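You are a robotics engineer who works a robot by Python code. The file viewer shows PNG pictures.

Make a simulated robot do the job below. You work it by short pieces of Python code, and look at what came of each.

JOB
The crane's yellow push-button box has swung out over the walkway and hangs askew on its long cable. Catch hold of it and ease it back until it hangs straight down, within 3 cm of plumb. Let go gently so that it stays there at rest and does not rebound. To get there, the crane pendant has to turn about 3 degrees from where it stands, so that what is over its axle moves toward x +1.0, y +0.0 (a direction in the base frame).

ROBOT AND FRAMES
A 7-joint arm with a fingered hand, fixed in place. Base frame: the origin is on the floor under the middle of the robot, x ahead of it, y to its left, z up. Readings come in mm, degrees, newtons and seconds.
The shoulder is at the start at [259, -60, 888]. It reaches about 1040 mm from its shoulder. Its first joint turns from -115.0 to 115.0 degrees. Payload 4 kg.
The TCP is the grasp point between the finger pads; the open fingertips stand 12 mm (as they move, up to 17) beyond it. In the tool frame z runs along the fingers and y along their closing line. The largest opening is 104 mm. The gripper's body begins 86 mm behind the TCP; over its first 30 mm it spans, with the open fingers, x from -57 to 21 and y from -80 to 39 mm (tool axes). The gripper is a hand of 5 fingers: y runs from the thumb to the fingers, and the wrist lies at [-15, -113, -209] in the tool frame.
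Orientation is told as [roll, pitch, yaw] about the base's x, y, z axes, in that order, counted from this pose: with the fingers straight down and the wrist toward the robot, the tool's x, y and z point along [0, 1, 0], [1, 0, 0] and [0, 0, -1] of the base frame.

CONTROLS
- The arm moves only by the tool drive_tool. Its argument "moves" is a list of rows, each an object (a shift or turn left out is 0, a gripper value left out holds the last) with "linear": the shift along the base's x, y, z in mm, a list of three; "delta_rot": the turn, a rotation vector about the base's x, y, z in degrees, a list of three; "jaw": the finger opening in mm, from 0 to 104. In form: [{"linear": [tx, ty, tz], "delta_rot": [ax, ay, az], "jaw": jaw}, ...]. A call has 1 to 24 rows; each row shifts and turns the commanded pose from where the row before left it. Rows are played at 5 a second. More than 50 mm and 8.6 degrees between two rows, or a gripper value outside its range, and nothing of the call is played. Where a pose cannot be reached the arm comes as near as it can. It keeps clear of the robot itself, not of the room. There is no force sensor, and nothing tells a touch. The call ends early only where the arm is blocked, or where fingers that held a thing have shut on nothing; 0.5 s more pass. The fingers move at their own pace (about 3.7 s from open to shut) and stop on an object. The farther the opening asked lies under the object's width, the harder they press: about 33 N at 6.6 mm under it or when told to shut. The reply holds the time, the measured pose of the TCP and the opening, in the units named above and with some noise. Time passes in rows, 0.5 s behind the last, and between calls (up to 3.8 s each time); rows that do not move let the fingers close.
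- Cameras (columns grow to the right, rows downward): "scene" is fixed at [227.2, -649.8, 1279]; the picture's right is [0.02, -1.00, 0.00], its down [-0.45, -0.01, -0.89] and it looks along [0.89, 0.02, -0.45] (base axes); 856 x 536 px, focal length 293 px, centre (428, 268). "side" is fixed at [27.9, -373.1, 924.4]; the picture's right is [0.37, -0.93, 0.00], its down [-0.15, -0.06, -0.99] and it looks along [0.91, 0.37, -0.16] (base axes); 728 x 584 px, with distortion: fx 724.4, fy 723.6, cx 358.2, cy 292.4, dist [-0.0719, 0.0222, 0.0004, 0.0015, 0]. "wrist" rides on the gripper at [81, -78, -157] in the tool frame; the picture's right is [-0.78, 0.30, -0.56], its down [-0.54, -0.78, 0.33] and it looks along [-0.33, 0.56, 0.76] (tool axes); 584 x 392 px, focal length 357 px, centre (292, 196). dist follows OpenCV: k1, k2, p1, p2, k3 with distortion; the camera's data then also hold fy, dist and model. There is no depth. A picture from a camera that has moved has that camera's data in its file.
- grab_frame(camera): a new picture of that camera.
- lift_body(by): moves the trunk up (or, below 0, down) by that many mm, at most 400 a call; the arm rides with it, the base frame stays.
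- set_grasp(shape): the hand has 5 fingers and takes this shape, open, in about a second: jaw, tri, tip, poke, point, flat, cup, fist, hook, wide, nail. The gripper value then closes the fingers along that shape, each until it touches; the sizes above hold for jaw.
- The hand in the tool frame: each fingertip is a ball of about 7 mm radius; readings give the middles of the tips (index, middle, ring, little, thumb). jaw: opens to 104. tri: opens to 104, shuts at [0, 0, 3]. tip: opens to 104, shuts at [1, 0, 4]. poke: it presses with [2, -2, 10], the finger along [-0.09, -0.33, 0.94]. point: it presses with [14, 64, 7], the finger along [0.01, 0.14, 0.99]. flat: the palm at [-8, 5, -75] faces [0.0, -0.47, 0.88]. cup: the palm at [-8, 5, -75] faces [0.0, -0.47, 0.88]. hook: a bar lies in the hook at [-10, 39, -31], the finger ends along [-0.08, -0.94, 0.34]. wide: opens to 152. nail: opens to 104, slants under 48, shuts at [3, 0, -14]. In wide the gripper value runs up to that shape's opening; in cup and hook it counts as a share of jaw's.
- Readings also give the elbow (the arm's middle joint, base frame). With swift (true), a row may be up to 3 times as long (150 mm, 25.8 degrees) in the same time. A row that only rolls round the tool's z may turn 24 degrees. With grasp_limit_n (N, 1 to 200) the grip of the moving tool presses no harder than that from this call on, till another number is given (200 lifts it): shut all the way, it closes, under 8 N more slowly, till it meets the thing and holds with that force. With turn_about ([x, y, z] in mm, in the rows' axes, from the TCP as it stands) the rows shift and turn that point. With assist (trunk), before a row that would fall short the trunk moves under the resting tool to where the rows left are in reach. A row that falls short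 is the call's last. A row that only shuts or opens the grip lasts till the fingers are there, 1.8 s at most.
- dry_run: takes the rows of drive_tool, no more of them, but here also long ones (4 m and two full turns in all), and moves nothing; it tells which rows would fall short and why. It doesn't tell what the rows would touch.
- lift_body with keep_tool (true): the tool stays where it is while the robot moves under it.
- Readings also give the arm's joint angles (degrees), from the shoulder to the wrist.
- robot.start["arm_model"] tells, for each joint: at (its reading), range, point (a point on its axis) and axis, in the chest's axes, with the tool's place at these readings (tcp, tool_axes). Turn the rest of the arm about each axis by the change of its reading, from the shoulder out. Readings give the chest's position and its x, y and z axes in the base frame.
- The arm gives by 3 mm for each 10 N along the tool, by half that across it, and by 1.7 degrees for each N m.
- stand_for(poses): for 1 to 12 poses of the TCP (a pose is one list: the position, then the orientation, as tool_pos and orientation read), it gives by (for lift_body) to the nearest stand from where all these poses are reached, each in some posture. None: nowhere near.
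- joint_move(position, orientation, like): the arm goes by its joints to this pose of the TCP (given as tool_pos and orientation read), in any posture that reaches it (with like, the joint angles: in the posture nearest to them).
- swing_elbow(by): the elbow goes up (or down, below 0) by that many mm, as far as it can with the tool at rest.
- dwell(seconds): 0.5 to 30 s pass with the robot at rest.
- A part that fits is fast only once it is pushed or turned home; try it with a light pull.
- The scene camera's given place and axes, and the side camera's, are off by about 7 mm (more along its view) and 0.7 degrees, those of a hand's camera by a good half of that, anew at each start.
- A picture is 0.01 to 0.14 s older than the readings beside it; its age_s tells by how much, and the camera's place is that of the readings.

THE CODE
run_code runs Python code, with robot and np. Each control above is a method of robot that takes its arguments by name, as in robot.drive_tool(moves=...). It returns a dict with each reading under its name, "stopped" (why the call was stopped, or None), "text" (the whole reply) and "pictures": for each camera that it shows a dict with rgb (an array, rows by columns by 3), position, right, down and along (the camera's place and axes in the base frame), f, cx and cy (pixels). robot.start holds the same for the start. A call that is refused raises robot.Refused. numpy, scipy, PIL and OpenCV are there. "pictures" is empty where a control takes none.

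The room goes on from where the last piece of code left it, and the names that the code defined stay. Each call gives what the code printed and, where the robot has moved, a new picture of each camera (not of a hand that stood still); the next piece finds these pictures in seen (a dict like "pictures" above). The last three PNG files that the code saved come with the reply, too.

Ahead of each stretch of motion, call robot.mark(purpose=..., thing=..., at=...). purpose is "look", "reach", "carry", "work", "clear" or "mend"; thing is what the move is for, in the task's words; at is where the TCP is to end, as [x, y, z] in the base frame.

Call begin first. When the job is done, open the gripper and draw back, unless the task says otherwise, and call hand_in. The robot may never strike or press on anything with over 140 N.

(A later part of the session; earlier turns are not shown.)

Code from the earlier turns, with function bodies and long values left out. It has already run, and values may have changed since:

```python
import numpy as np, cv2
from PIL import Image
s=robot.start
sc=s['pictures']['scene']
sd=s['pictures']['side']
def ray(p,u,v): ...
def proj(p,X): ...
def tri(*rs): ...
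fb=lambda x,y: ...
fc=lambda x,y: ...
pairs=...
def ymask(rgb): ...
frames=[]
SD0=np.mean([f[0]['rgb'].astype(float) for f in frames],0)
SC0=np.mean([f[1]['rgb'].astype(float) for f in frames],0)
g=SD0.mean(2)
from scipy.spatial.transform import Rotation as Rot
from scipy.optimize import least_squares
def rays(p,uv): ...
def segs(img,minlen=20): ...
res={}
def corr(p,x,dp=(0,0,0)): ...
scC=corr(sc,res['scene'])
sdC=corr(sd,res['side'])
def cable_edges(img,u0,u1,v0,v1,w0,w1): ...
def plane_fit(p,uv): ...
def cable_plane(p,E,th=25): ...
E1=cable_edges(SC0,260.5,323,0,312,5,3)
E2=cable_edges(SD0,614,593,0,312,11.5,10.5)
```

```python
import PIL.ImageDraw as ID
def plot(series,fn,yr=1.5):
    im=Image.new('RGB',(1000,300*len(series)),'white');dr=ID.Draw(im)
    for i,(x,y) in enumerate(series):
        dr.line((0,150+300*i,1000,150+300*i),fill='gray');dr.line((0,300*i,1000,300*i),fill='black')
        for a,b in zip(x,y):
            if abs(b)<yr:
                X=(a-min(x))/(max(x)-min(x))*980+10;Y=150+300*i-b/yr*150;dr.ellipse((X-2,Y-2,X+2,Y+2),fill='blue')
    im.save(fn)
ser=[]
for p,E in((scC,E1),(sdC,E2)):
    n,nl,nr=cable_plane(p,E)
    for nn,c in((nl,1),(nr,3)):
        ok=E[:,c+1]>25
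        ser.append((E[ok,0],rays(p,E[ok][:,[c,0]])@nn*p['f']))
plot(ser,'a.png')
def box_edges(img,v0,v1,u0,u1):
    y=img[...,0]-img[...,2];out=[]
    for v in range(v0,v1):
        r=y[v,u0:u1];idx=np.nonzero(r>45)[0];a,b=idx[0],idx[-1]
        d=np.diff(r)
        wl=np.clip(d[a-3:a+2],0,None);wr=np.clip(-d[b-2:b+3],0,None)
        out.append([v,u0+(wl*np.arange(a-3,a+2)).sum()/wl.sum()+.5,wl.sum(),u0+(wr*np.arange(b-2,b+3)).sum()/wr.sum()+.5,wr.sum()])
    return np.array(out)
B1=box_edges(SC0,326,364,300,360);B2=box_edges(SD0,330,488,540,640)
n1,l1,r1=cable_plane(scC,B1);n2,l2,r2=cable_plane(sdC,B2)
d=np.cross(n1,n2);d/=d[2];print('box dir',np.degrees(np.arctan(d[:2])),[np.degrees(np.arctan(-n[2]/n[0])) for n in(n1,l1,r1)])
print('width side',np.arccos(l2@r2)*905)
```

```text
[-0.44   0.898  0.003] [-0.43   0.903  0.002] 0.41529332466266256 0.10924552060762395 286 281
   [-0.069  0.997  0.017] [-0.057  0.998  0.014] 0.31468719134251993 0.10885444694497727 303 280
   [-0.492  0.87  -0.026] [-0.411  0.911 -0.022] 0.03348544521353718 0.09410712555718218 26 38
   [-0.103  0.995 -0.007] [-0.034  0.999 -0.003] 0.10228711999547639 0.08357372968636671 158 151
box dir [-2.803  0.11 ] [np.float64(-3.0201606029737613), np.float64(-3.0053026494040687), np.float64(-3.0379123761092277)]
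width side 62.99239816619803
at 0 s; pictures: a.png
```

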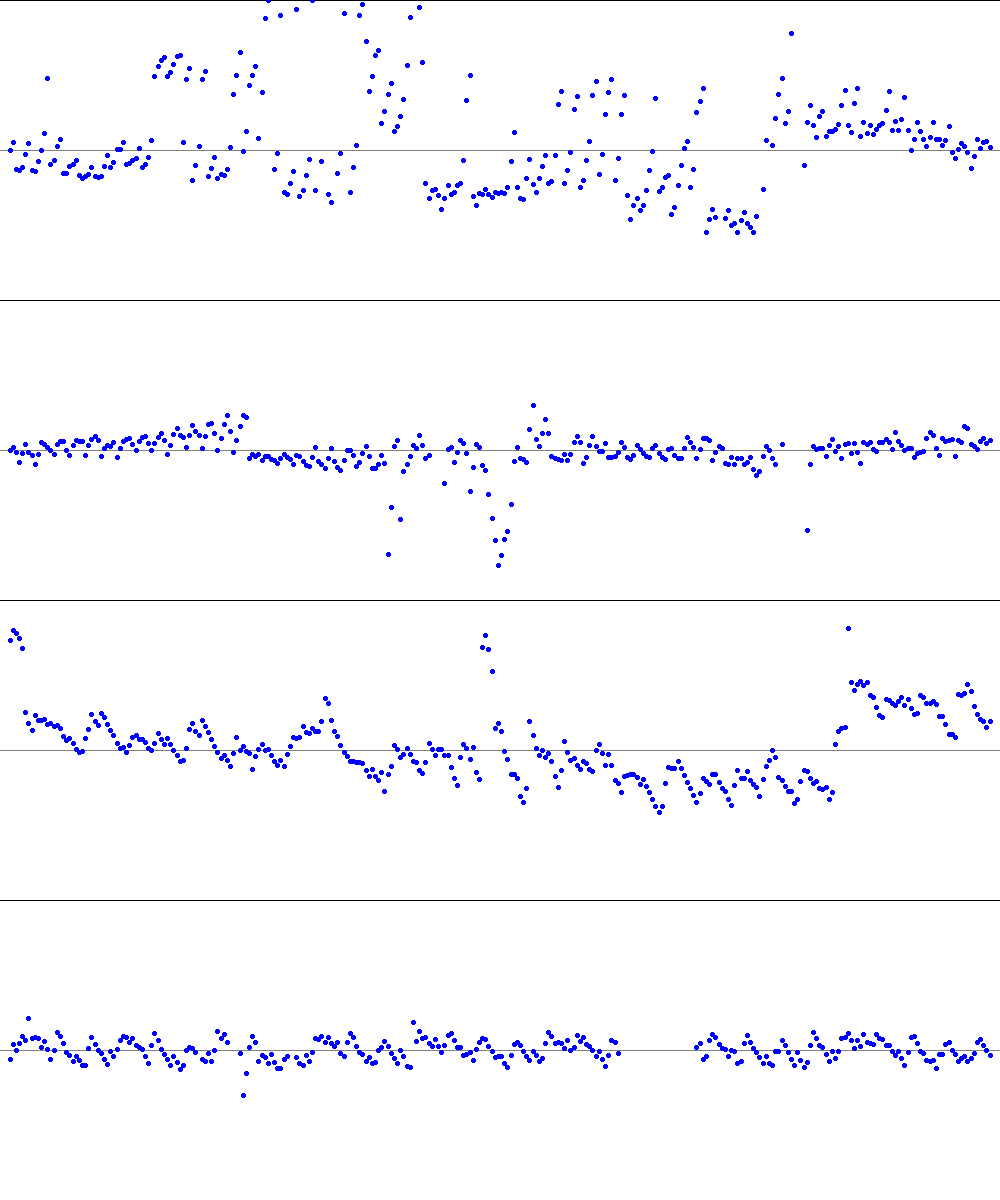

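```python
R0=np.array([[0,1,0],[1,0,0],[0,0,-1.]]).T
def Rof(o): return Rot.from_euler('xyz',o,degrees=True).as_matrix()@R0
def oof(R): return Rot.from_matrix(R@R0.T).as_euler('xyz',degrees=True)
Rup=np.array([[0,0,1],[0,-1,0],[1,0,0.]]).T
Rg=Rot.from_rotvec([0,np.radians(-3),0]).as_matrix()@Rup
print(Rg,oof(Rg))
def rows_from(P,Rs,jaw=None):
    out=[]
    for i in range(1,len(P)):
        r={'linear':[float(x) for x in P[i]-P[i-1]],'delta_rot':[float(x) for x in Rot.from_matrix(Rs[i]@Rs[i-1].T).as_rotvec(degrees=True)]}
        if jaw is not None:r['jaw']=jaw
        out.append(r)
    return out
ss=lambda t:t*t*(3-2*t)
def bez(C,N):
    t=np.linspace(0,1,400)[:,None];C=np.array(C,float)
    B=(1-t)**3*C[0]+3*t*(1-t)**2*C[1]+3*t*t*(1-t)*C[2]+t**3*C[3]
    s=np.r_[0,np.cumsum(np.linalg.norm(np.diff(B,axis=0),axis=1))];q=ss(np.linspace(0,1,N+1))*s[-1]
    return np.c_[[np.interp(q,s,B[:,k]) for k in range(3)]].T
def slerp(Ra,Rb,ts):
    v=Rot.from_matrix(Rb@Ra.T).as_rotvec();return [Rot.from_rotvec(v*t).as_matrix()@Ra for t in ts]
N=23
P=bez([s['tool_pos'],(715,0,735),(700,-314,668),(810,-314,674)],N)
rows=rows_from(P,slerp(Rof(s['orientation']),Rg,ss(np.linspace(0,1,N+1))))
print(max(np.linalg.norm(r['linear']) for r in rows),max(np.linalg.norm(r['delta_rot']) for r in rows))
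print(robot.dry_run(moves=rows)['text'])
P2=P[::2].tolist()+[P[-1].tolist()];Rs=slerp(Rof(s['orientation']),Rg,ss(np.linspace(0,1,N+1)));Rs2=Rs[::2]+[Rs[-1]]
P2+= [[935,-314,680],[760,-314,676],[700,-314,676],[620,-314,676]];Rs2+=[Rg,Rup,Rup,Rup]
print(robot.dry_run(moves=rows_from(np.array(P2),Rs2))['text'])
```

```text
[[-0.052  0.     0.999]
 [ 0.    -1.     0.   ]
 [ 0.999  0.     0.052]] [ 93.   0. -90.]
37.44088351168708 7.931186444175084
would fall short: row 7, 8, 9, 10, 11, 12, 13, 14, 15, 16, 17, 18 (row 7: joint 4 at its end (1 is at the shoulder); short by 6.0 mm and 1.0 degrees; another posture of the arm reaches the last pose; with assist the robot looks for a place from which the rows are in reach)
fingertips at the last pose, as now bent (base frame): [[813.0, -374.0, 680.0], [815.0, -375.0, 663.0], [812.0, -375.0, 646.0], [793.0, -373.0, 630.0], [812.0, -257.0, 674.0]]
would fall short: row 4, 5, 6, 7, 8, 9, 10, 11, 12, 13, 14, 15, 16 (row 4: joint 4 at its end (1 is at the shoulder); short by 38.0 mm and 8.0 degrees; another posture of the arm reaches the last pose; with assist the robot looks for a place from which the rows are in reach)
fingertips at the last pose, as now bent (base frame): [[623.0, -374.0, 682.0], [624.0, -375.0, 665.0], [620.0, -375.0, 648.0], [601.0, -373.0, 633.0], [622.0, -257.0, 676.0]]
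at 0 s; pictures: scene, wrist, side
```

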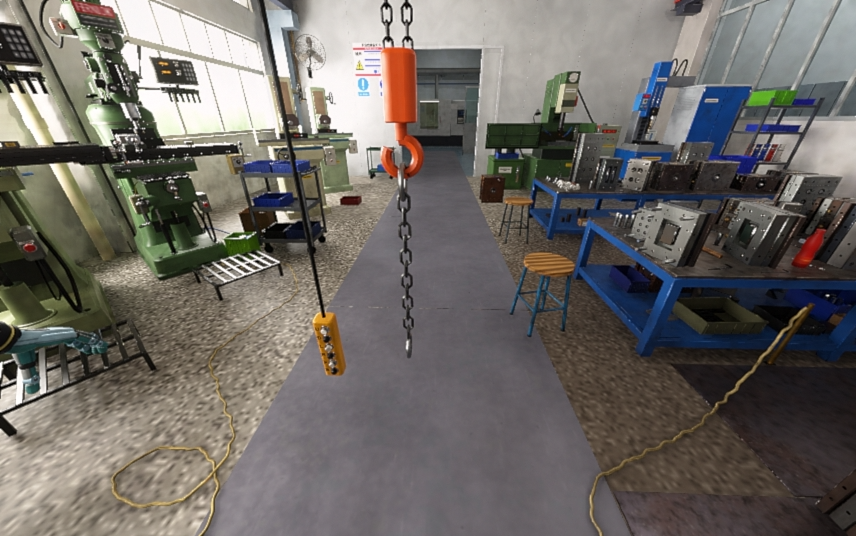

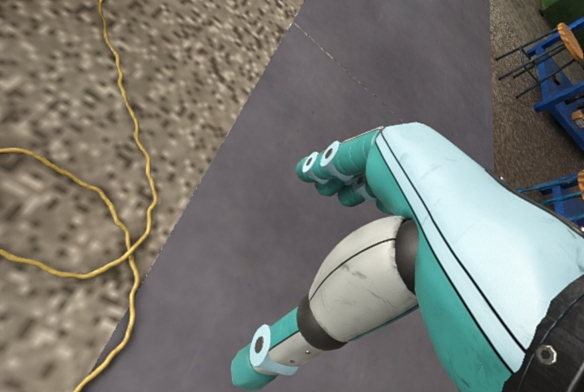

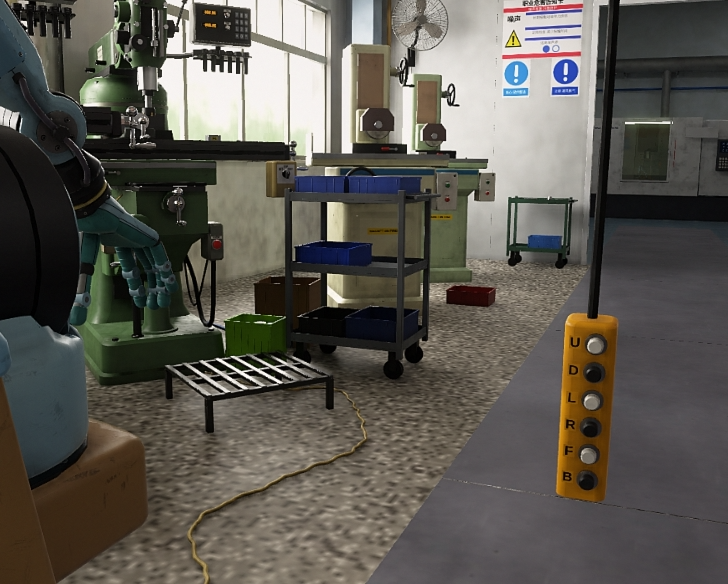

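```python
N=23
Rs=slerp(Rof(s['orientation']),Rg,ss(np.linspace(0,1,N+1)))
for C in ([s['tool_pos'],(800,80,700),(760,-314,650),(815,-314,674)],[s['tool_pos'],(830,80,700),(780,-250,660),(815,-314,674)]):
    P=bez(C,N);rows=rows_from(P,Rs)
    print(robot.dry_run(moves=rows)['text'])
    P2=P[::2].tolist()+[P[-1].tolist()];Rs2=Rs[::2]+[Rs[-1]]
    P2+= [[935,-314,680],[790,-314,676],[740,-314,676],[700,-314,676],[660,-314,676],[620,-314,676]];Rs2+=[Rg]+[Rup]*5
    r=robot.dry_run(moves=rows_from(np.array(P2),Rs2));print(r['text']);print()
print(r.keys())
```

```text
every row is in reach
fingertips at the last pose, as now bent (base frame): [[818.0, -374.0, 680.0], [820.0, -375.0, 663.0], [817.0, -375.0, 646.0], [799.0, -373.0, 630.0], [817.0, -257.0, 674.0]]
every row is in reach
fingertips at the last pose, as now bent (base frame): [[623.0, -374.0, 682.0], [624.0, -375.0, 665.0], [620.0, -375.0, 648.0], [601.0, -373.0, 633.0], [622.0, -257.0, 676.0]]

every row is in reach
fingertips at the last pose, as now bent (base frame): [[818.0, -374.0, 680.0], [820.0, -375.0, 663.0], [817.0, -375.0, 645.0], [798.0, -373.0, 630.0], [817.0, -257.0, 673.0]]
every row is in reach
fingertips at the last pose, as now bent (base frame): [[623.0, -374.0, 681.0], [624.0, -375.0, 664.0], [620.0, -375.0, 647.0], [601.0, -373.0, 632.0], [622.0, -257.0, 675.0]]

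dict_keys(['stopped', 'text', 'every row is in reach', 'fingertips at the last pose, as now bent (base frame)', 'pictures'])
at 0 s; pictures: scene, wrist, side
```

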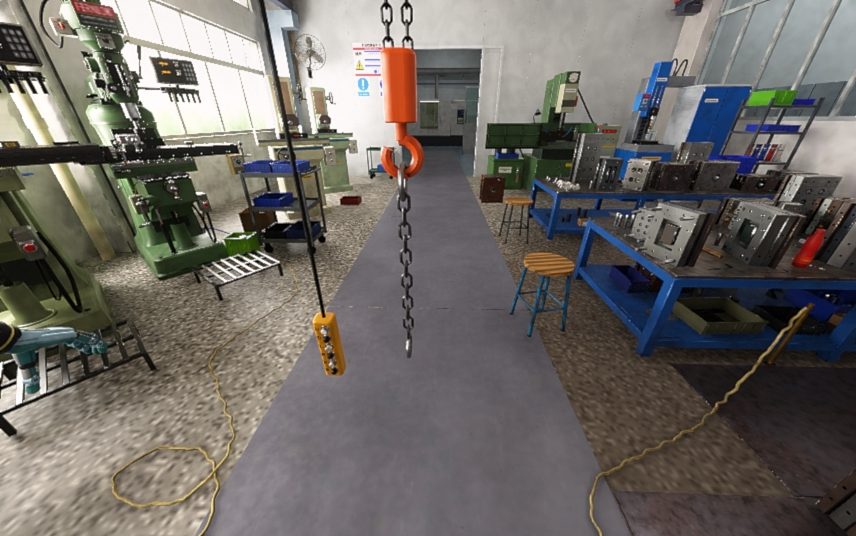

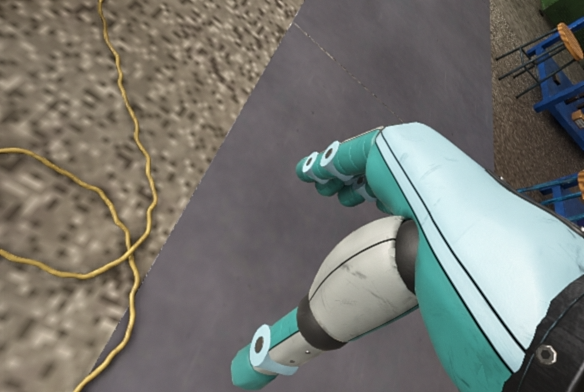

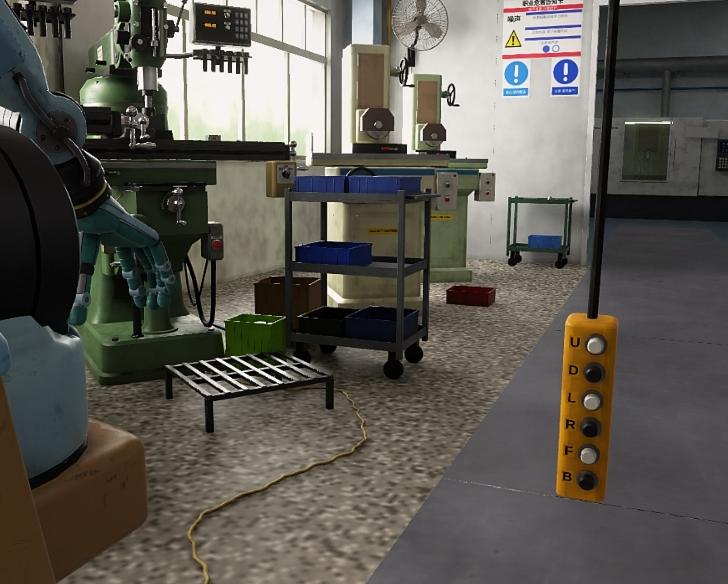

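```python
P=bez([s['tool_pos'],(800,80,700),(760,-314,650),(815,-314,674)],N);rows=rows_from(P,Rs)
robot.mark(purpose='reach',thing='yellow push-button box',at=[815,-314,674])
r1_=robot.drive_tool(moves=rows);print(r1_['text'])
```

```text
clock: 2.9
tool_pos: [762.2, 16.1, 705.7]
orientation: [33.9, -18.8, -32.6]
opening: 103.6
shape: jaw
fingertips: [[6.4, 57.8, 3.8], [-10.4, 59.3, 4.4], [-28.2, 58.8, -0.6], [-43.0, 58.0, -18.4], [-0.1, -59.2, 2.0]]
joint angles: [-15.5, 37.0, -6.5, 146.8, 11.1, -67.1, 41.2]
elbow: [535.5, 13.6, 1203.8]
out of reach, approached as far as the arm can: row 10 (row 10: joint 4 at its end (1 is at the shoulder); short by 10.0 mm and 2.0 degrees)
joints allow a turn about the tool's z of: [320.0, 0.0]
trunk travel left (down, up): [-423.0, 487.0]
chest position: [258.7, 3.7, 888.0]
chest axes: [[1.0, -0.0001, -0.0007], [0.0001, 1.0, -0.0049], [0.0007, 0.0049, 1.0]]
at 3 s; pictures: scene, wrist, side
```

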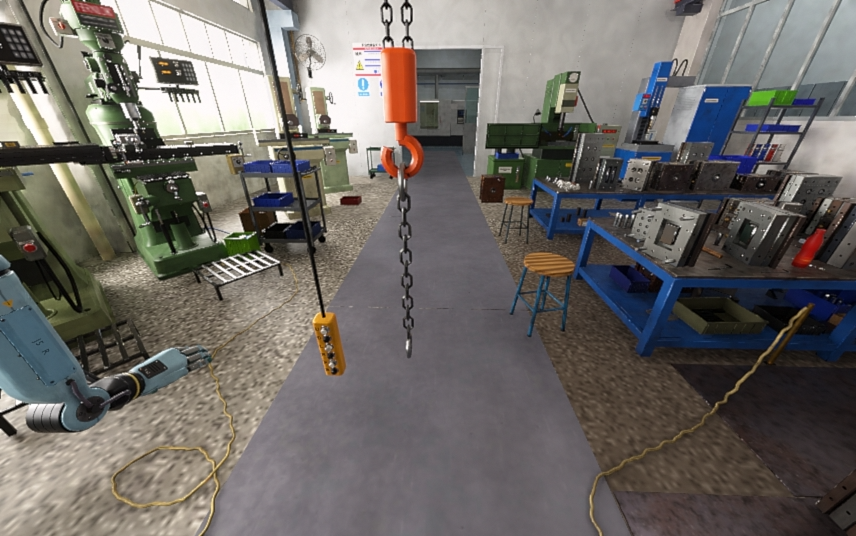

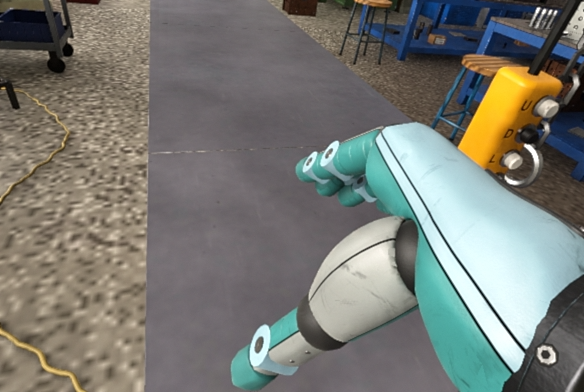

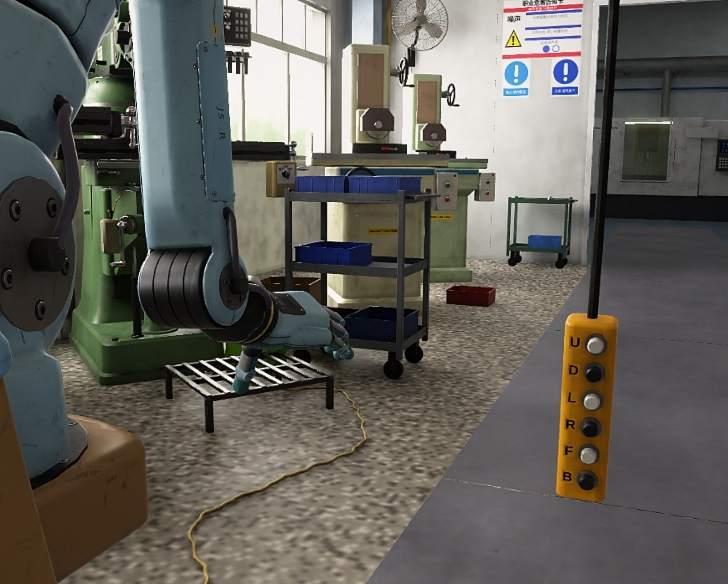

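```python
W1=seen['wrist'];print({a:b for a,b in W1.items() if a!='rgb'})
W1img=np.mean([robot.grab_frame(camera='wrist')['pictures']['wrist']['rgb'].astype(float) for i in range(6)],0)
Image.fromarray(W1img.astype(np.uint8)).crop((444,0,584,200)).resize((840,1200),Image.BICUBIC).save('a.png')
SH=np.array([258,-60.5,887]);wt=np.array([-15,-113,-209.])
dist=lambda p,R:np.linalg.norm(np.array(p)+R@wt-SH)
cur=np.array(r1_['tool_pos']);Rc=Rof(r1_['orientation']);print(dist(cur,Rc))
print([round(dist(p,R)) for p,R in zip(P,Rs)])
N=16
Rs=slerp(Rc,Rg,ss(np.linspace(0,1,N+1)))
P=bez([cur,(800,-50,665),(775,-314,660),(820,-314,674)],N)
print([round(dist(p,R)) for p,R in zip(P,Rs)],[round(dist([x,-314,676],Rup)) for x in(800,750,700,650)])
rows=rows_from(P,Rs);print(max(np.linalg.norm(r['linear']) for r in rows),max(np.linalg.norm(r['delta_rot']) for r in rows))
print(robot.dry_run(moves=rows)['text'])
```

```text
{'position': array([642.4,  68.7, 848.6]), 'right': array([-0.289, -0.949,  0.124]), 'down': array([-0.602,  0.08 , -0.794]), 'along': array([ 0.744, -0.304, -0.595]), 'f': 357.1, 'cx': 292.0, 'cy': 196.0, 'age_s': 0.094}
310.73719828012645
[432, 430, 424, 413, 400, 383, 365, 347, 331, 318, 310, 308, 312, 321, 334, 349, 366, 382, 398, 413, 426, 436, 443, 446]
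[311, 312, 313, 315, 318, 323, 330, 340, 352, 366, 381, 397, 412, 425, 437, 446, 450] [426, 388, 354, 323]
32.407494406874406 7.027317480812912
every row is in reach
fingertips at the last pose, as now bent (base frame): [[825.0, -373.0, 680.0], [827.0, -374.0, 663.0], [824.0, -373.0, 646.0], [806.0, -371.0, 630.0], [825.0, -256.0, 675.0]]
at 3 s; pictures: scene, wrist, side, a.png
```

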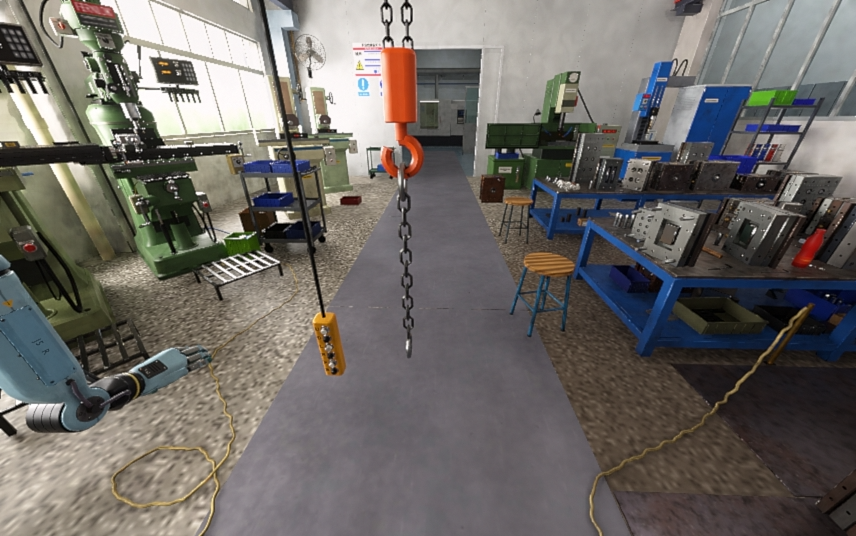

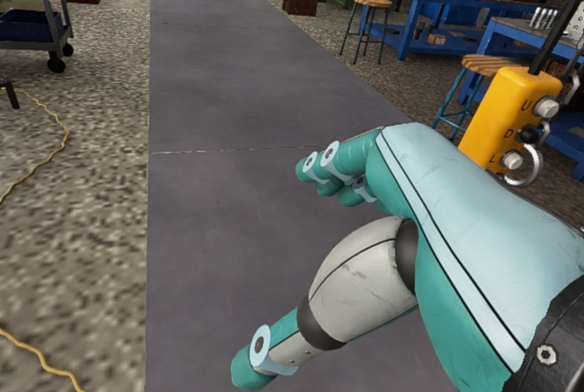

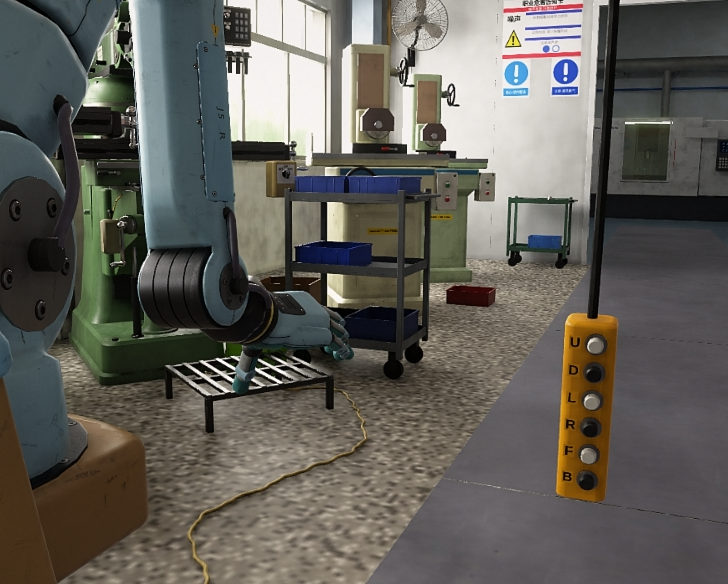

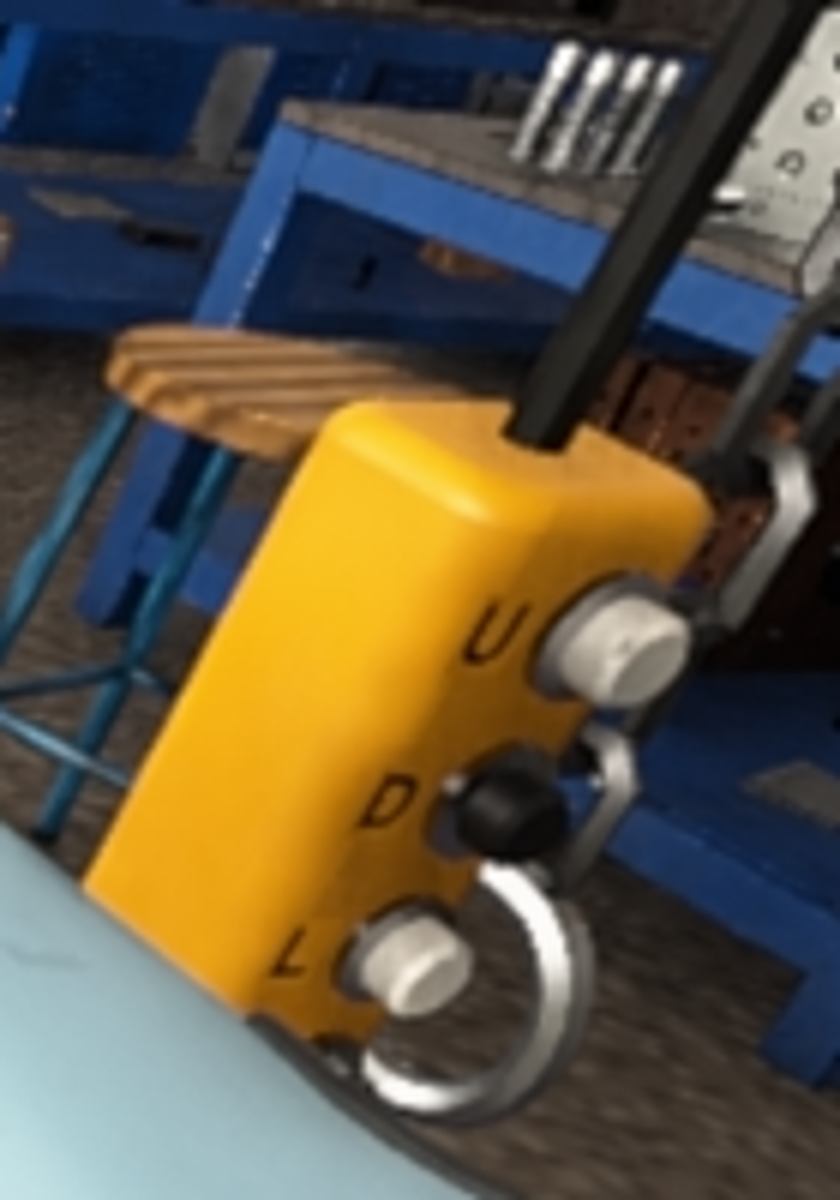

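```python
fw=lambda x,y:(444+x/6-0.5,y/6-0.5)
w1={'cable':(540,434),'U':(653,668),'L':(438,980)}
for k in w1:
    a,b=pairs[k]
    print(k,tri(ray(W1,*fw(*w1[k])),ray(sdC,*fb(*a)),ray(scC,*fc(*b))),tri(ray(W1,*fw(*w1[k])),ray(sdC,*fb(*a)))[0])
XU=tri(ray(W1,*fw(*w1['U'])),ray(sdC,*fb(*pairs['U'][0])))[0]
assert XU[0]>870
P=bez([cur,(810,-45,660),(770,-314,660),(820,-314,674)],N);rows=rows_from(P,Rs)
print([round(dist(p,R)) for p,R in zip(P,Rs)])
robot.mark(purpose='reach',thing='yellow push-button box',at=[820,-314,674])
r2_=robot.drive_tool(moves=rows);print(r2_['text'])
```

```text
cable (array([ 932.783, -310.287,  751.406]), [np.float64(7.0301833733073344), np.float64(4.427725992770951), np.float64(4.6013962684328265)]) [ 939.066 -313.419  751.702]
U (array([ 896.16 , -317.977,  723.538]), [np.float64(6.2612613991569175), np.float64(3.560894579630318), np.float64(4.321499221657969)]) [ 901.355 -320.67   723.659]
L (array([ 902.056, -318.731,  653.705]), [np.float64(6.956867560754844), np.float64(4.174509340545251), np.float64(4.140989586865433)]) [ 907.189 -321.504  653.09 ]
[311, 312, 315, 318, 322, 327, 334, 344, 355, 369, 383, 397, 412, 425, 437, 446, 450]
clock: 6.4
tool_pos: [823.6, -314.6, 674.9]
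orientation: [92.9, 0.3, -90.1]
opening: 103.6
shape: jaw
fingertips: [[6.4, 57.8, 3.8], [-10.4, 59.3, 4.4], [-28.2, 58.8, -0.6], [-43.0, 58.0, -18.4], [-0.1, -59.2, 2.0]]
joint angles: [23.8, 65.8, 2.0, 123.3, 14.5, -101.2, 92.6]
elbow: [630.1, -219.4, 1027.3]
joints allow a turn about the tool's z of: [180.0, -100.0]
trunk travel left (down, up): [-423.0, 487.0]
chest position: [259.5, 3.5, 889.7]
chest axes: [[1.0, -0.0001, -0.0008], [0.0001, 1.0, -0.0044], [0.0008, 0.0044, 1.0]]
at 6 s; pictures: scene, wrist, side
```

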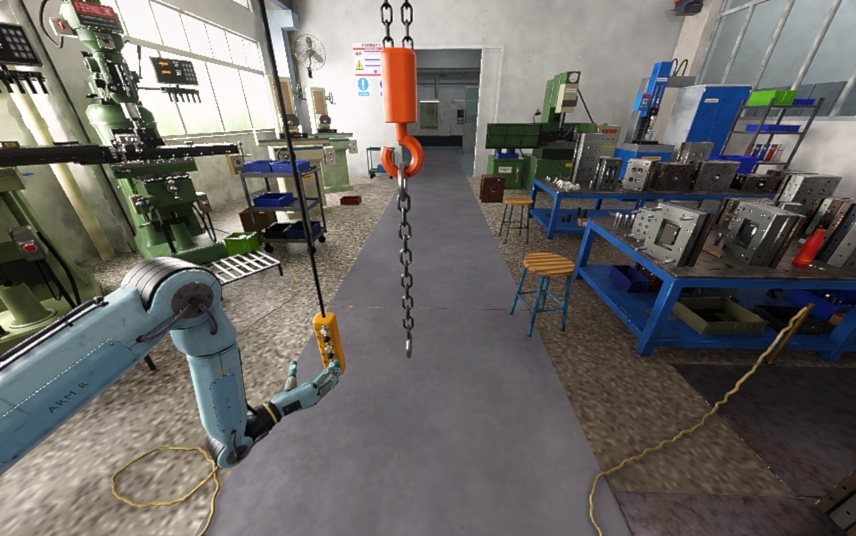

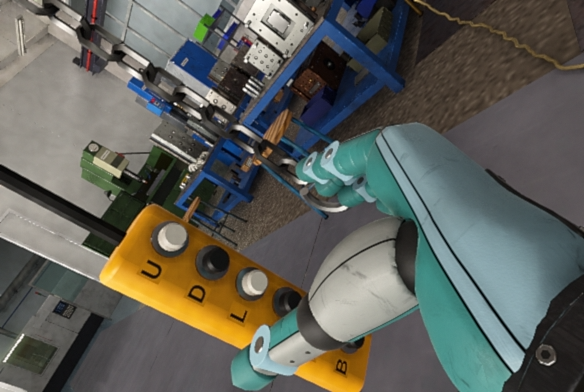

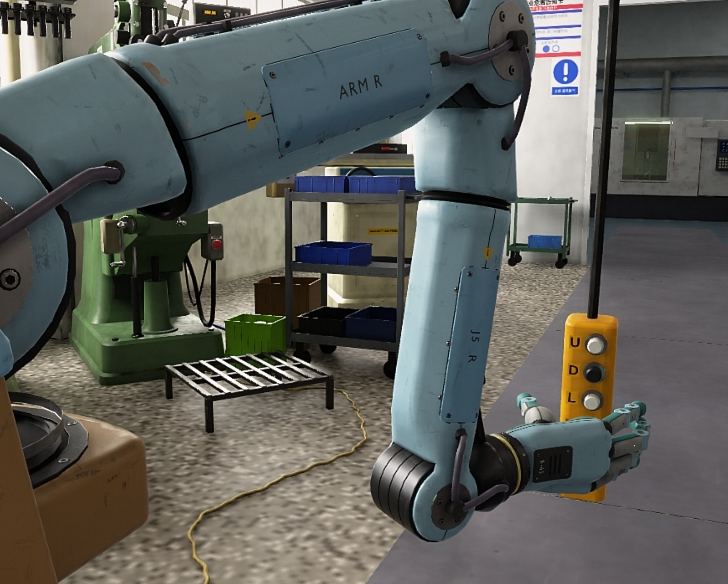

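```python
def avg(cam,n=6):
    ps=[robot.grab_frame(camera=cam)['pictures'][cam] for i in range(n)]
    return ps[-1],np.mean([p['rgb'].astype(float) for p in ps],0)
W2,W2img=avg('wrist');_,SD2=avg('side');_,SC2=avg('scene')
print({a:b for a,b in W2.items() if a!='rgb'})
Image.fromarray(W2img.astype(np.uint8)).crop((80,180,400,392)).resize((1600,1060),Image.BICUBIC).save('a.png')
def tipsw(r): return np.array(r['tool_pos'])+np.array(r['fingertips'])@Rof(r['orientation']).T
def overlay(img,p,X,box,k,fn):
    im=Image.fromarray(img.astype(np.uint8)).crop(box).resize(((box[2]-box[0])*k,(box[3]-box[1])*k),Image.BICUBIC);dr=ID.Draw(im)
    for pp,col in p:
        for u,v in proj(pp,X):
            a=(u+.5-box[0])*k;b=(v+.5-box[1])*k;dr.ellipse((a-3,b-3,a+3,b+3),fill=col)
    im.save(fn)
overlay(SD2,[(sd,'red'),(sdC,'lime')],tipsw(r2_),(500,300,670,510),6,'b.png')
overlay(SC2,[(sc,'red'),(scC,'lime')],tipsw(r2_),(265,305,365,415),10,'c.png')
```

```text
{'position': array([ 661.8, -236.6,  748.9]), 'right': array([-0.517, -0.291, -0.805]), 'down': array([ 0.361,  0.778, -0.514]), 'along': array([ 0.776, -0.556, -0.298]), 'f': 357.1, 'cx': 292.0, 'cy': 196.0, 'age_s': 0.104}
at 6 s; pictures: a.png, b.png, c.png
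```

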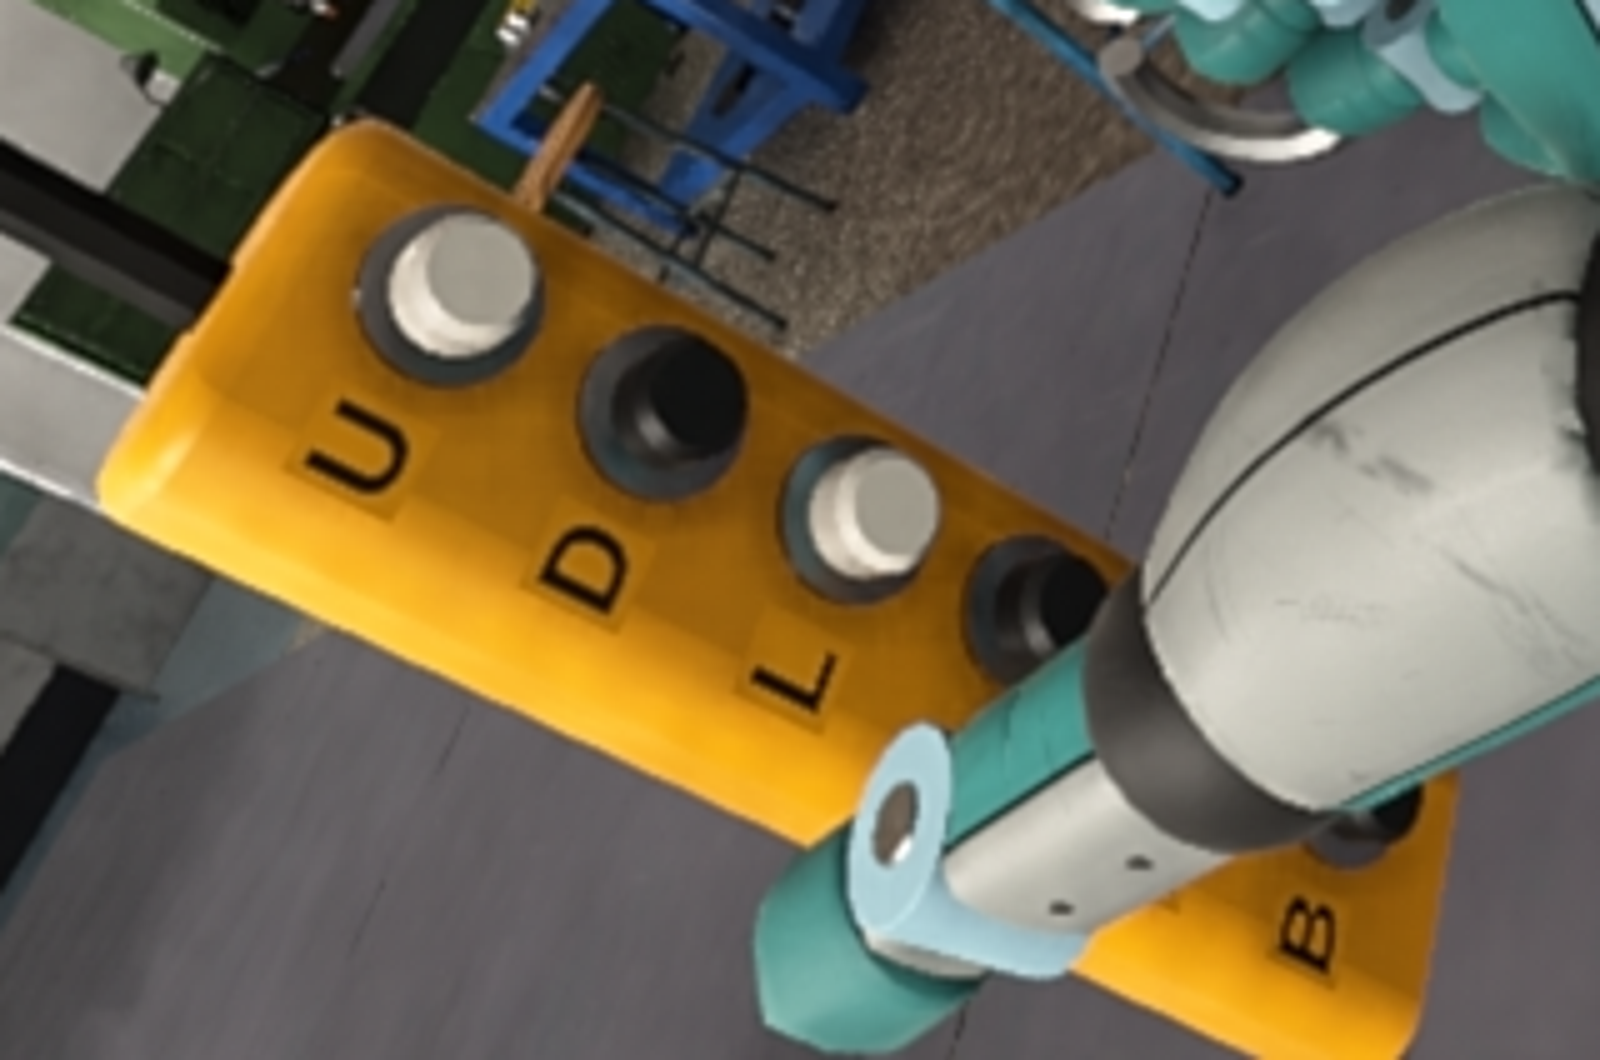

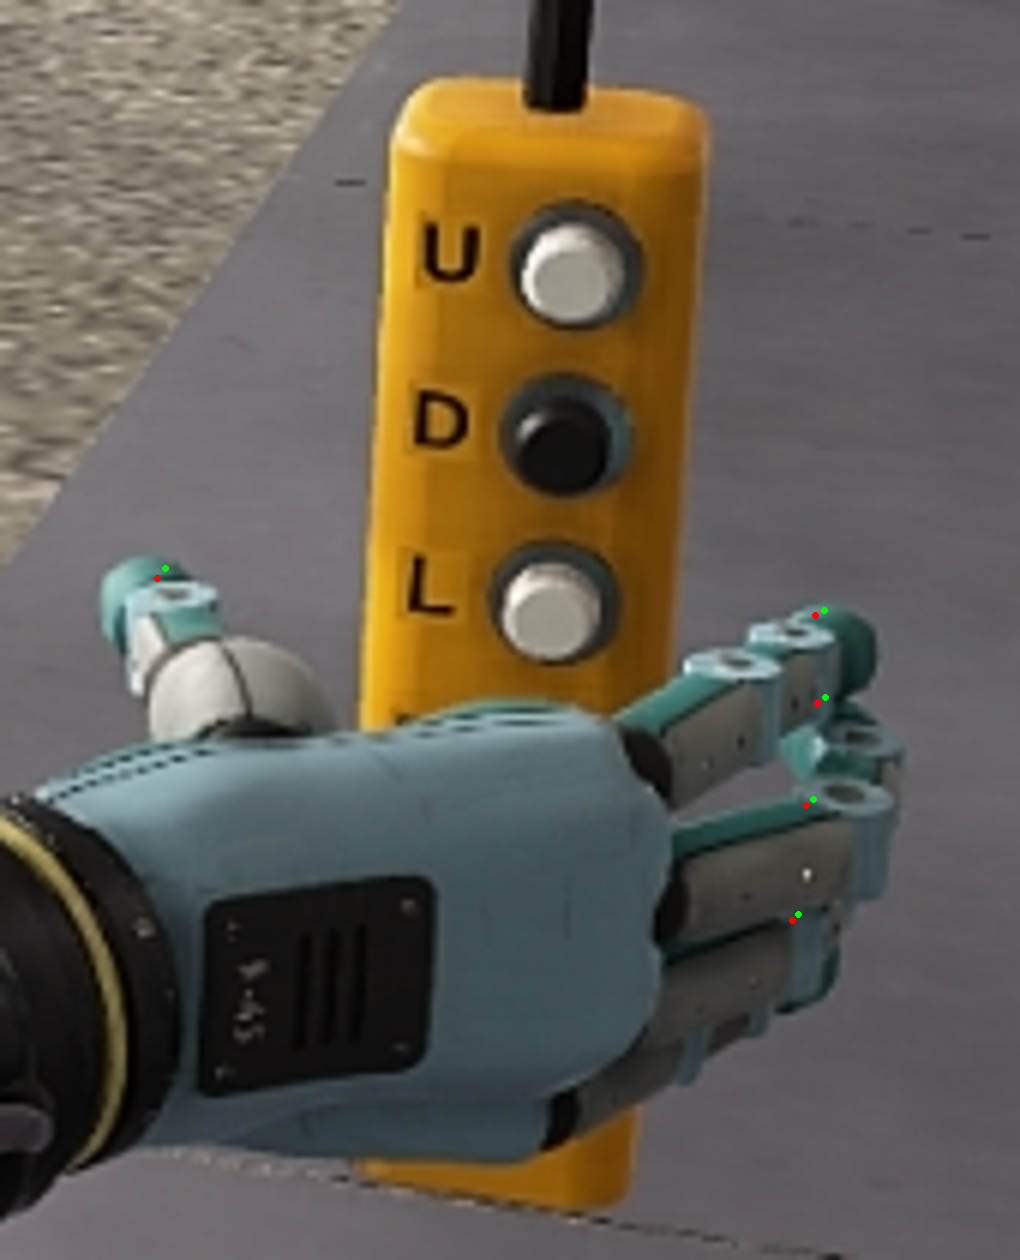

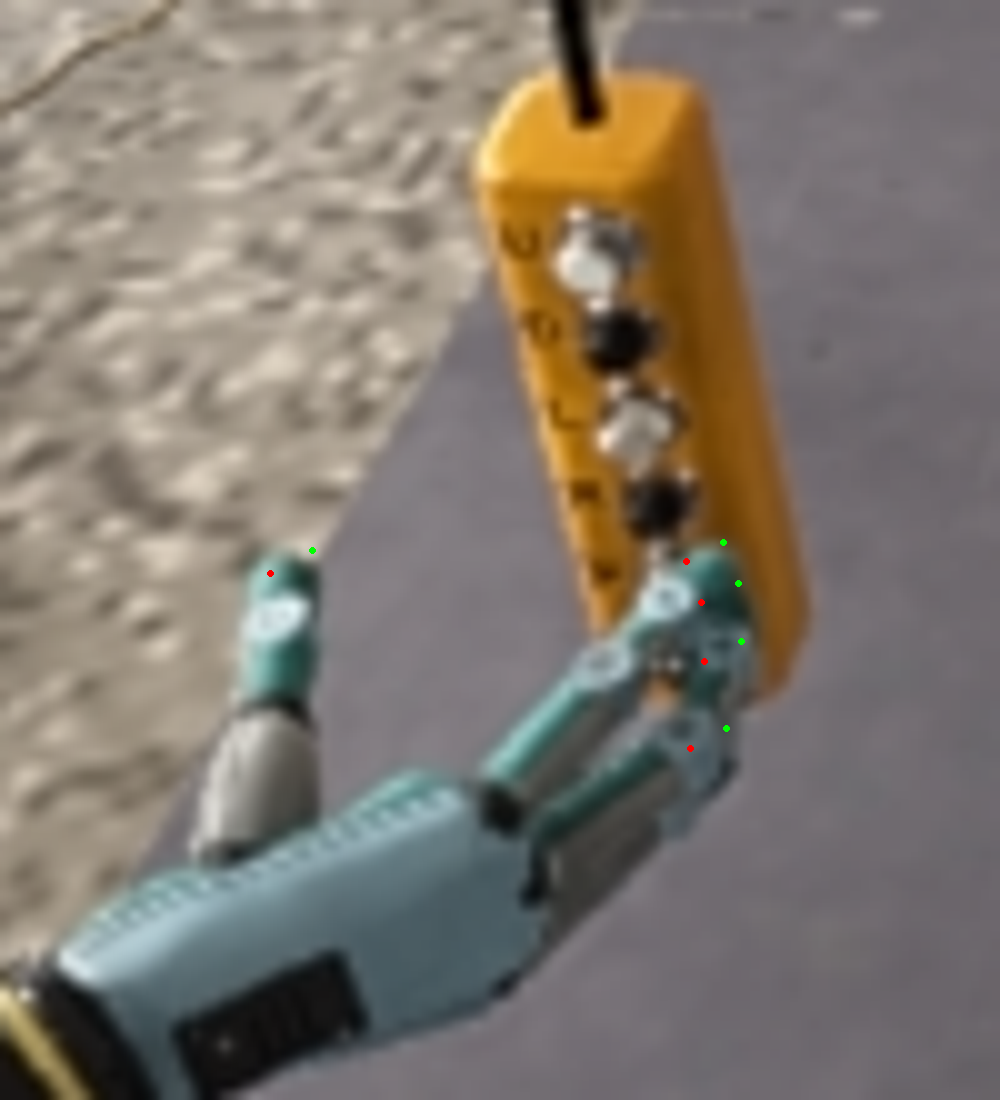

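```python
f2=lambda x,y:(80+x/5-.5,180+y/5-.5)
w2={'cable':(212,298),'U':(481,270),'D':(697,383),'L':(896,495)}
for k in('cable','U','L'):
    a,b=pairs[k]
    ra=ray(sdC,*(np.array(fb(*a))-[-1,6]));rb=ray(scC,*(np.array(fc(*b))-[-2,3.2]));rc=ray(W1,*fw(*w1[k]));rd=ray(W2,*f2(*w2[k]))
    print(k,'fixed',tri(ra,rb),'wrist',tri(rc,rd),'\n all',tri(ra,rb,rc,rd))
overlay(W2img,[(W2,'red')],tipsw(r2_),(200,100,450,392),4,'a.png')
# box silhouettes in the wrist views
for nm,p,pts in(('W2 near/left-back',W2,[f2(130,527),f2(800,842)]),('W2 right-front',W2,[f2(400,135),f2(1130,558)]),('W1 left-back',W1,[fw(320,435),fw(90,875)])):
    d=rays(p,pts);n=np.cross(*d);n/=np.linalg.norm(n);print(nm,n,n@p['position'])
```

```text
cable fixed (array([ 936.38 , -313.574,  755.306]), [np.float64(0.38367804226723257), np.float64(0.38367804226722263)]) wrist (array([ 946.828, -322.906,  754.661]), [np.float64(0.6142448235793845), np.float64(0.6142448235792629)]) 
 all (array([ 937.252, -315.069,  755.444]), [np.float64(1.344050604725829), np.float64(1.9946089925320465), np.float64(3.0590479327090447), np.float64(4.94600822937573)])
U fixed (array([ 900.069, -320.802,  727.301]), [np.float64(0.014021229688803821), np.float64(0.014021229688957373)]) wrist (array([ 909.042, -331.791,  725.338]), [np.float64(1.1024597300779515), np.float64(1.102459730077994)]) 
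 all (array([ 899.617, -322.705,  727.596]), [np.float64(1.8694781964655534), np.float64(1.60387288405323), np.float64(3.032855289870734), np.float64(5.4228751305044)])
L fixed (array([ 908.705, -320.576,  655.574]), [np.float64(0.31811239741653463), np.float64(0.3181123974167032)]) wrist (array([ 916.795, -334.607,  652.374]), [np.float64(0.6246697811965871), np.float64(0.6246697811967766)]) 
 all (array([ 905.381, -323.57 ,  657.857]), [np.float64(2.8737530948714296), np.float64(1.894464141329357), np.float64(3.2111952127792383), np.float64(6.324392101711073)])
W2 near/left-back [0.182 0.983 0.01 ] -104.81794547831609
W2 right-front [0.399 0.917 0.021] 63.04829970622931
W1 left-back [0.75  0.66  0.049] 568.4020044278085
at 6 s; pictures: a.png
```

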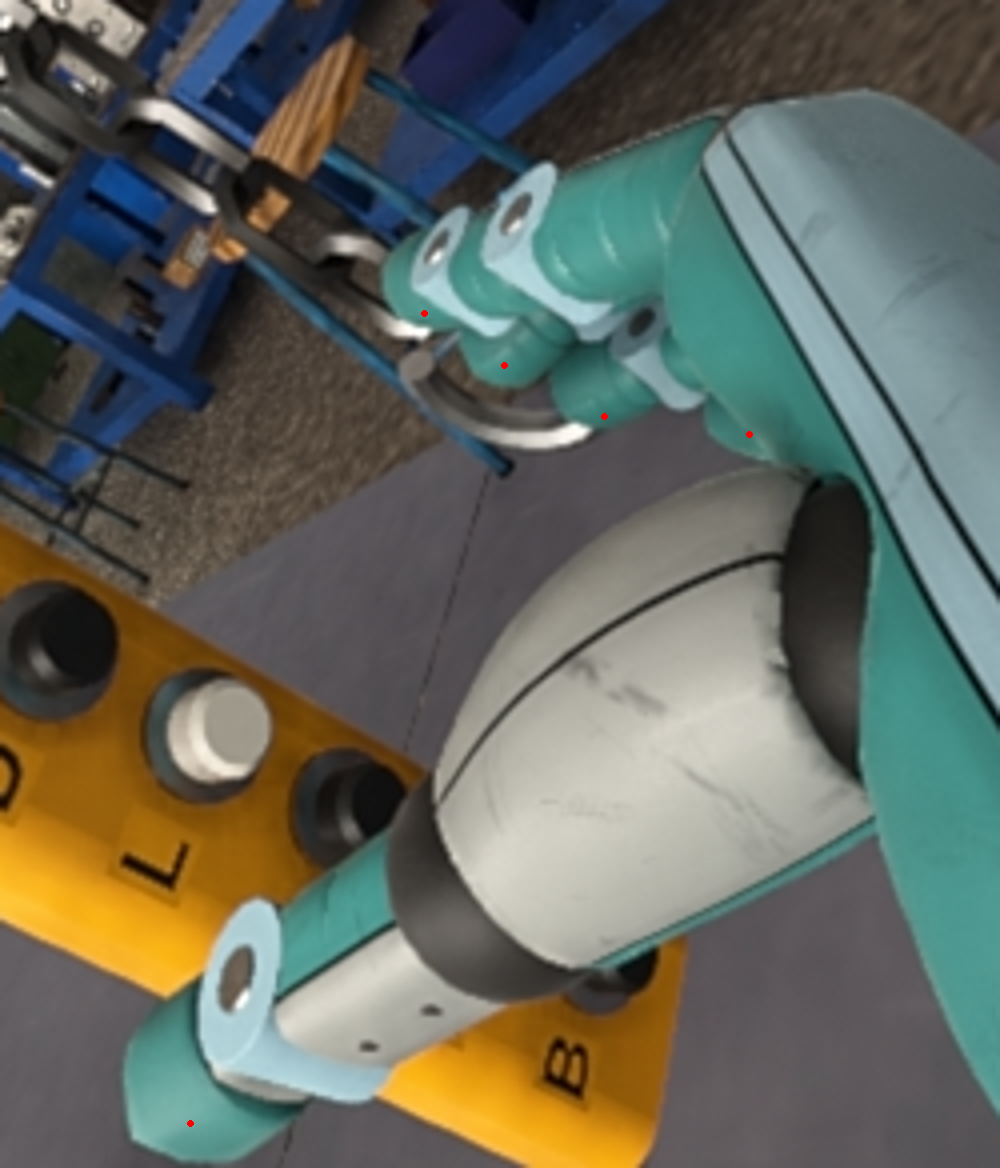

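```python
cur=np.array(r2_['tool_pos']);Rc=Rof(r2_['orientation']);G=np.array([943,-315,681.])
N=8;t=ss(np.linspace(0,1,N+1))
rows=rows_from(cur+(G-cur)*t[:,None],slerp(Rc,Rg,t))
for i,r in enumerate(rows): r['jaw']=104 if i<4 else 82
robot.mark(purpose='reach',thing='yellow push-button box',at=G.tolist())
r3_=robot.drive_tool(moves=rows);print(r3_['text'])
W3,W3img=avg('wrist');_,SD3=avg('side');_,SC3=avg('scene')
overlay(SD3,[],tipsw(r3_),(500,300,670,510),6,'b.png')
overlay(SC3,[],tipsw(r3_),(275,300,375,400),10,'c.png')
```

```text
clock: 9.1
tool_pos: [943.4, -314.5, 679.9]
orientation: [92.9, 0.2, -90.1]
opening: 81.1
shape: jaw
fingertips: [[5.4, 47.9, 3.8], [-10.6, 48.6, 4.3], [-26.5, 49.1, -0.2], [-43.1, 49.7, -15.4], [-0.1, -48.9, 2.8]]
joint angles: [20.3, 66.6, 4.3, 105.6, 18.4, -85.9, 85.9]
elbow: [642.4, -196.9, 1019.5]
joints allow a turn about the tool's z of: [190.0, -140.0]
trunk travel left (down, up): [-423.0, 487.0]
chest position: [259.6, 3.6, 889.3]
chest axes: [[1.0, 0.0, -0.0009], [0.0, 1.0, -0.0045], [0.0009, 0.0045, 1.0]]
at 9 s; pictures: scene, wrist, side, b.png, c.png
```

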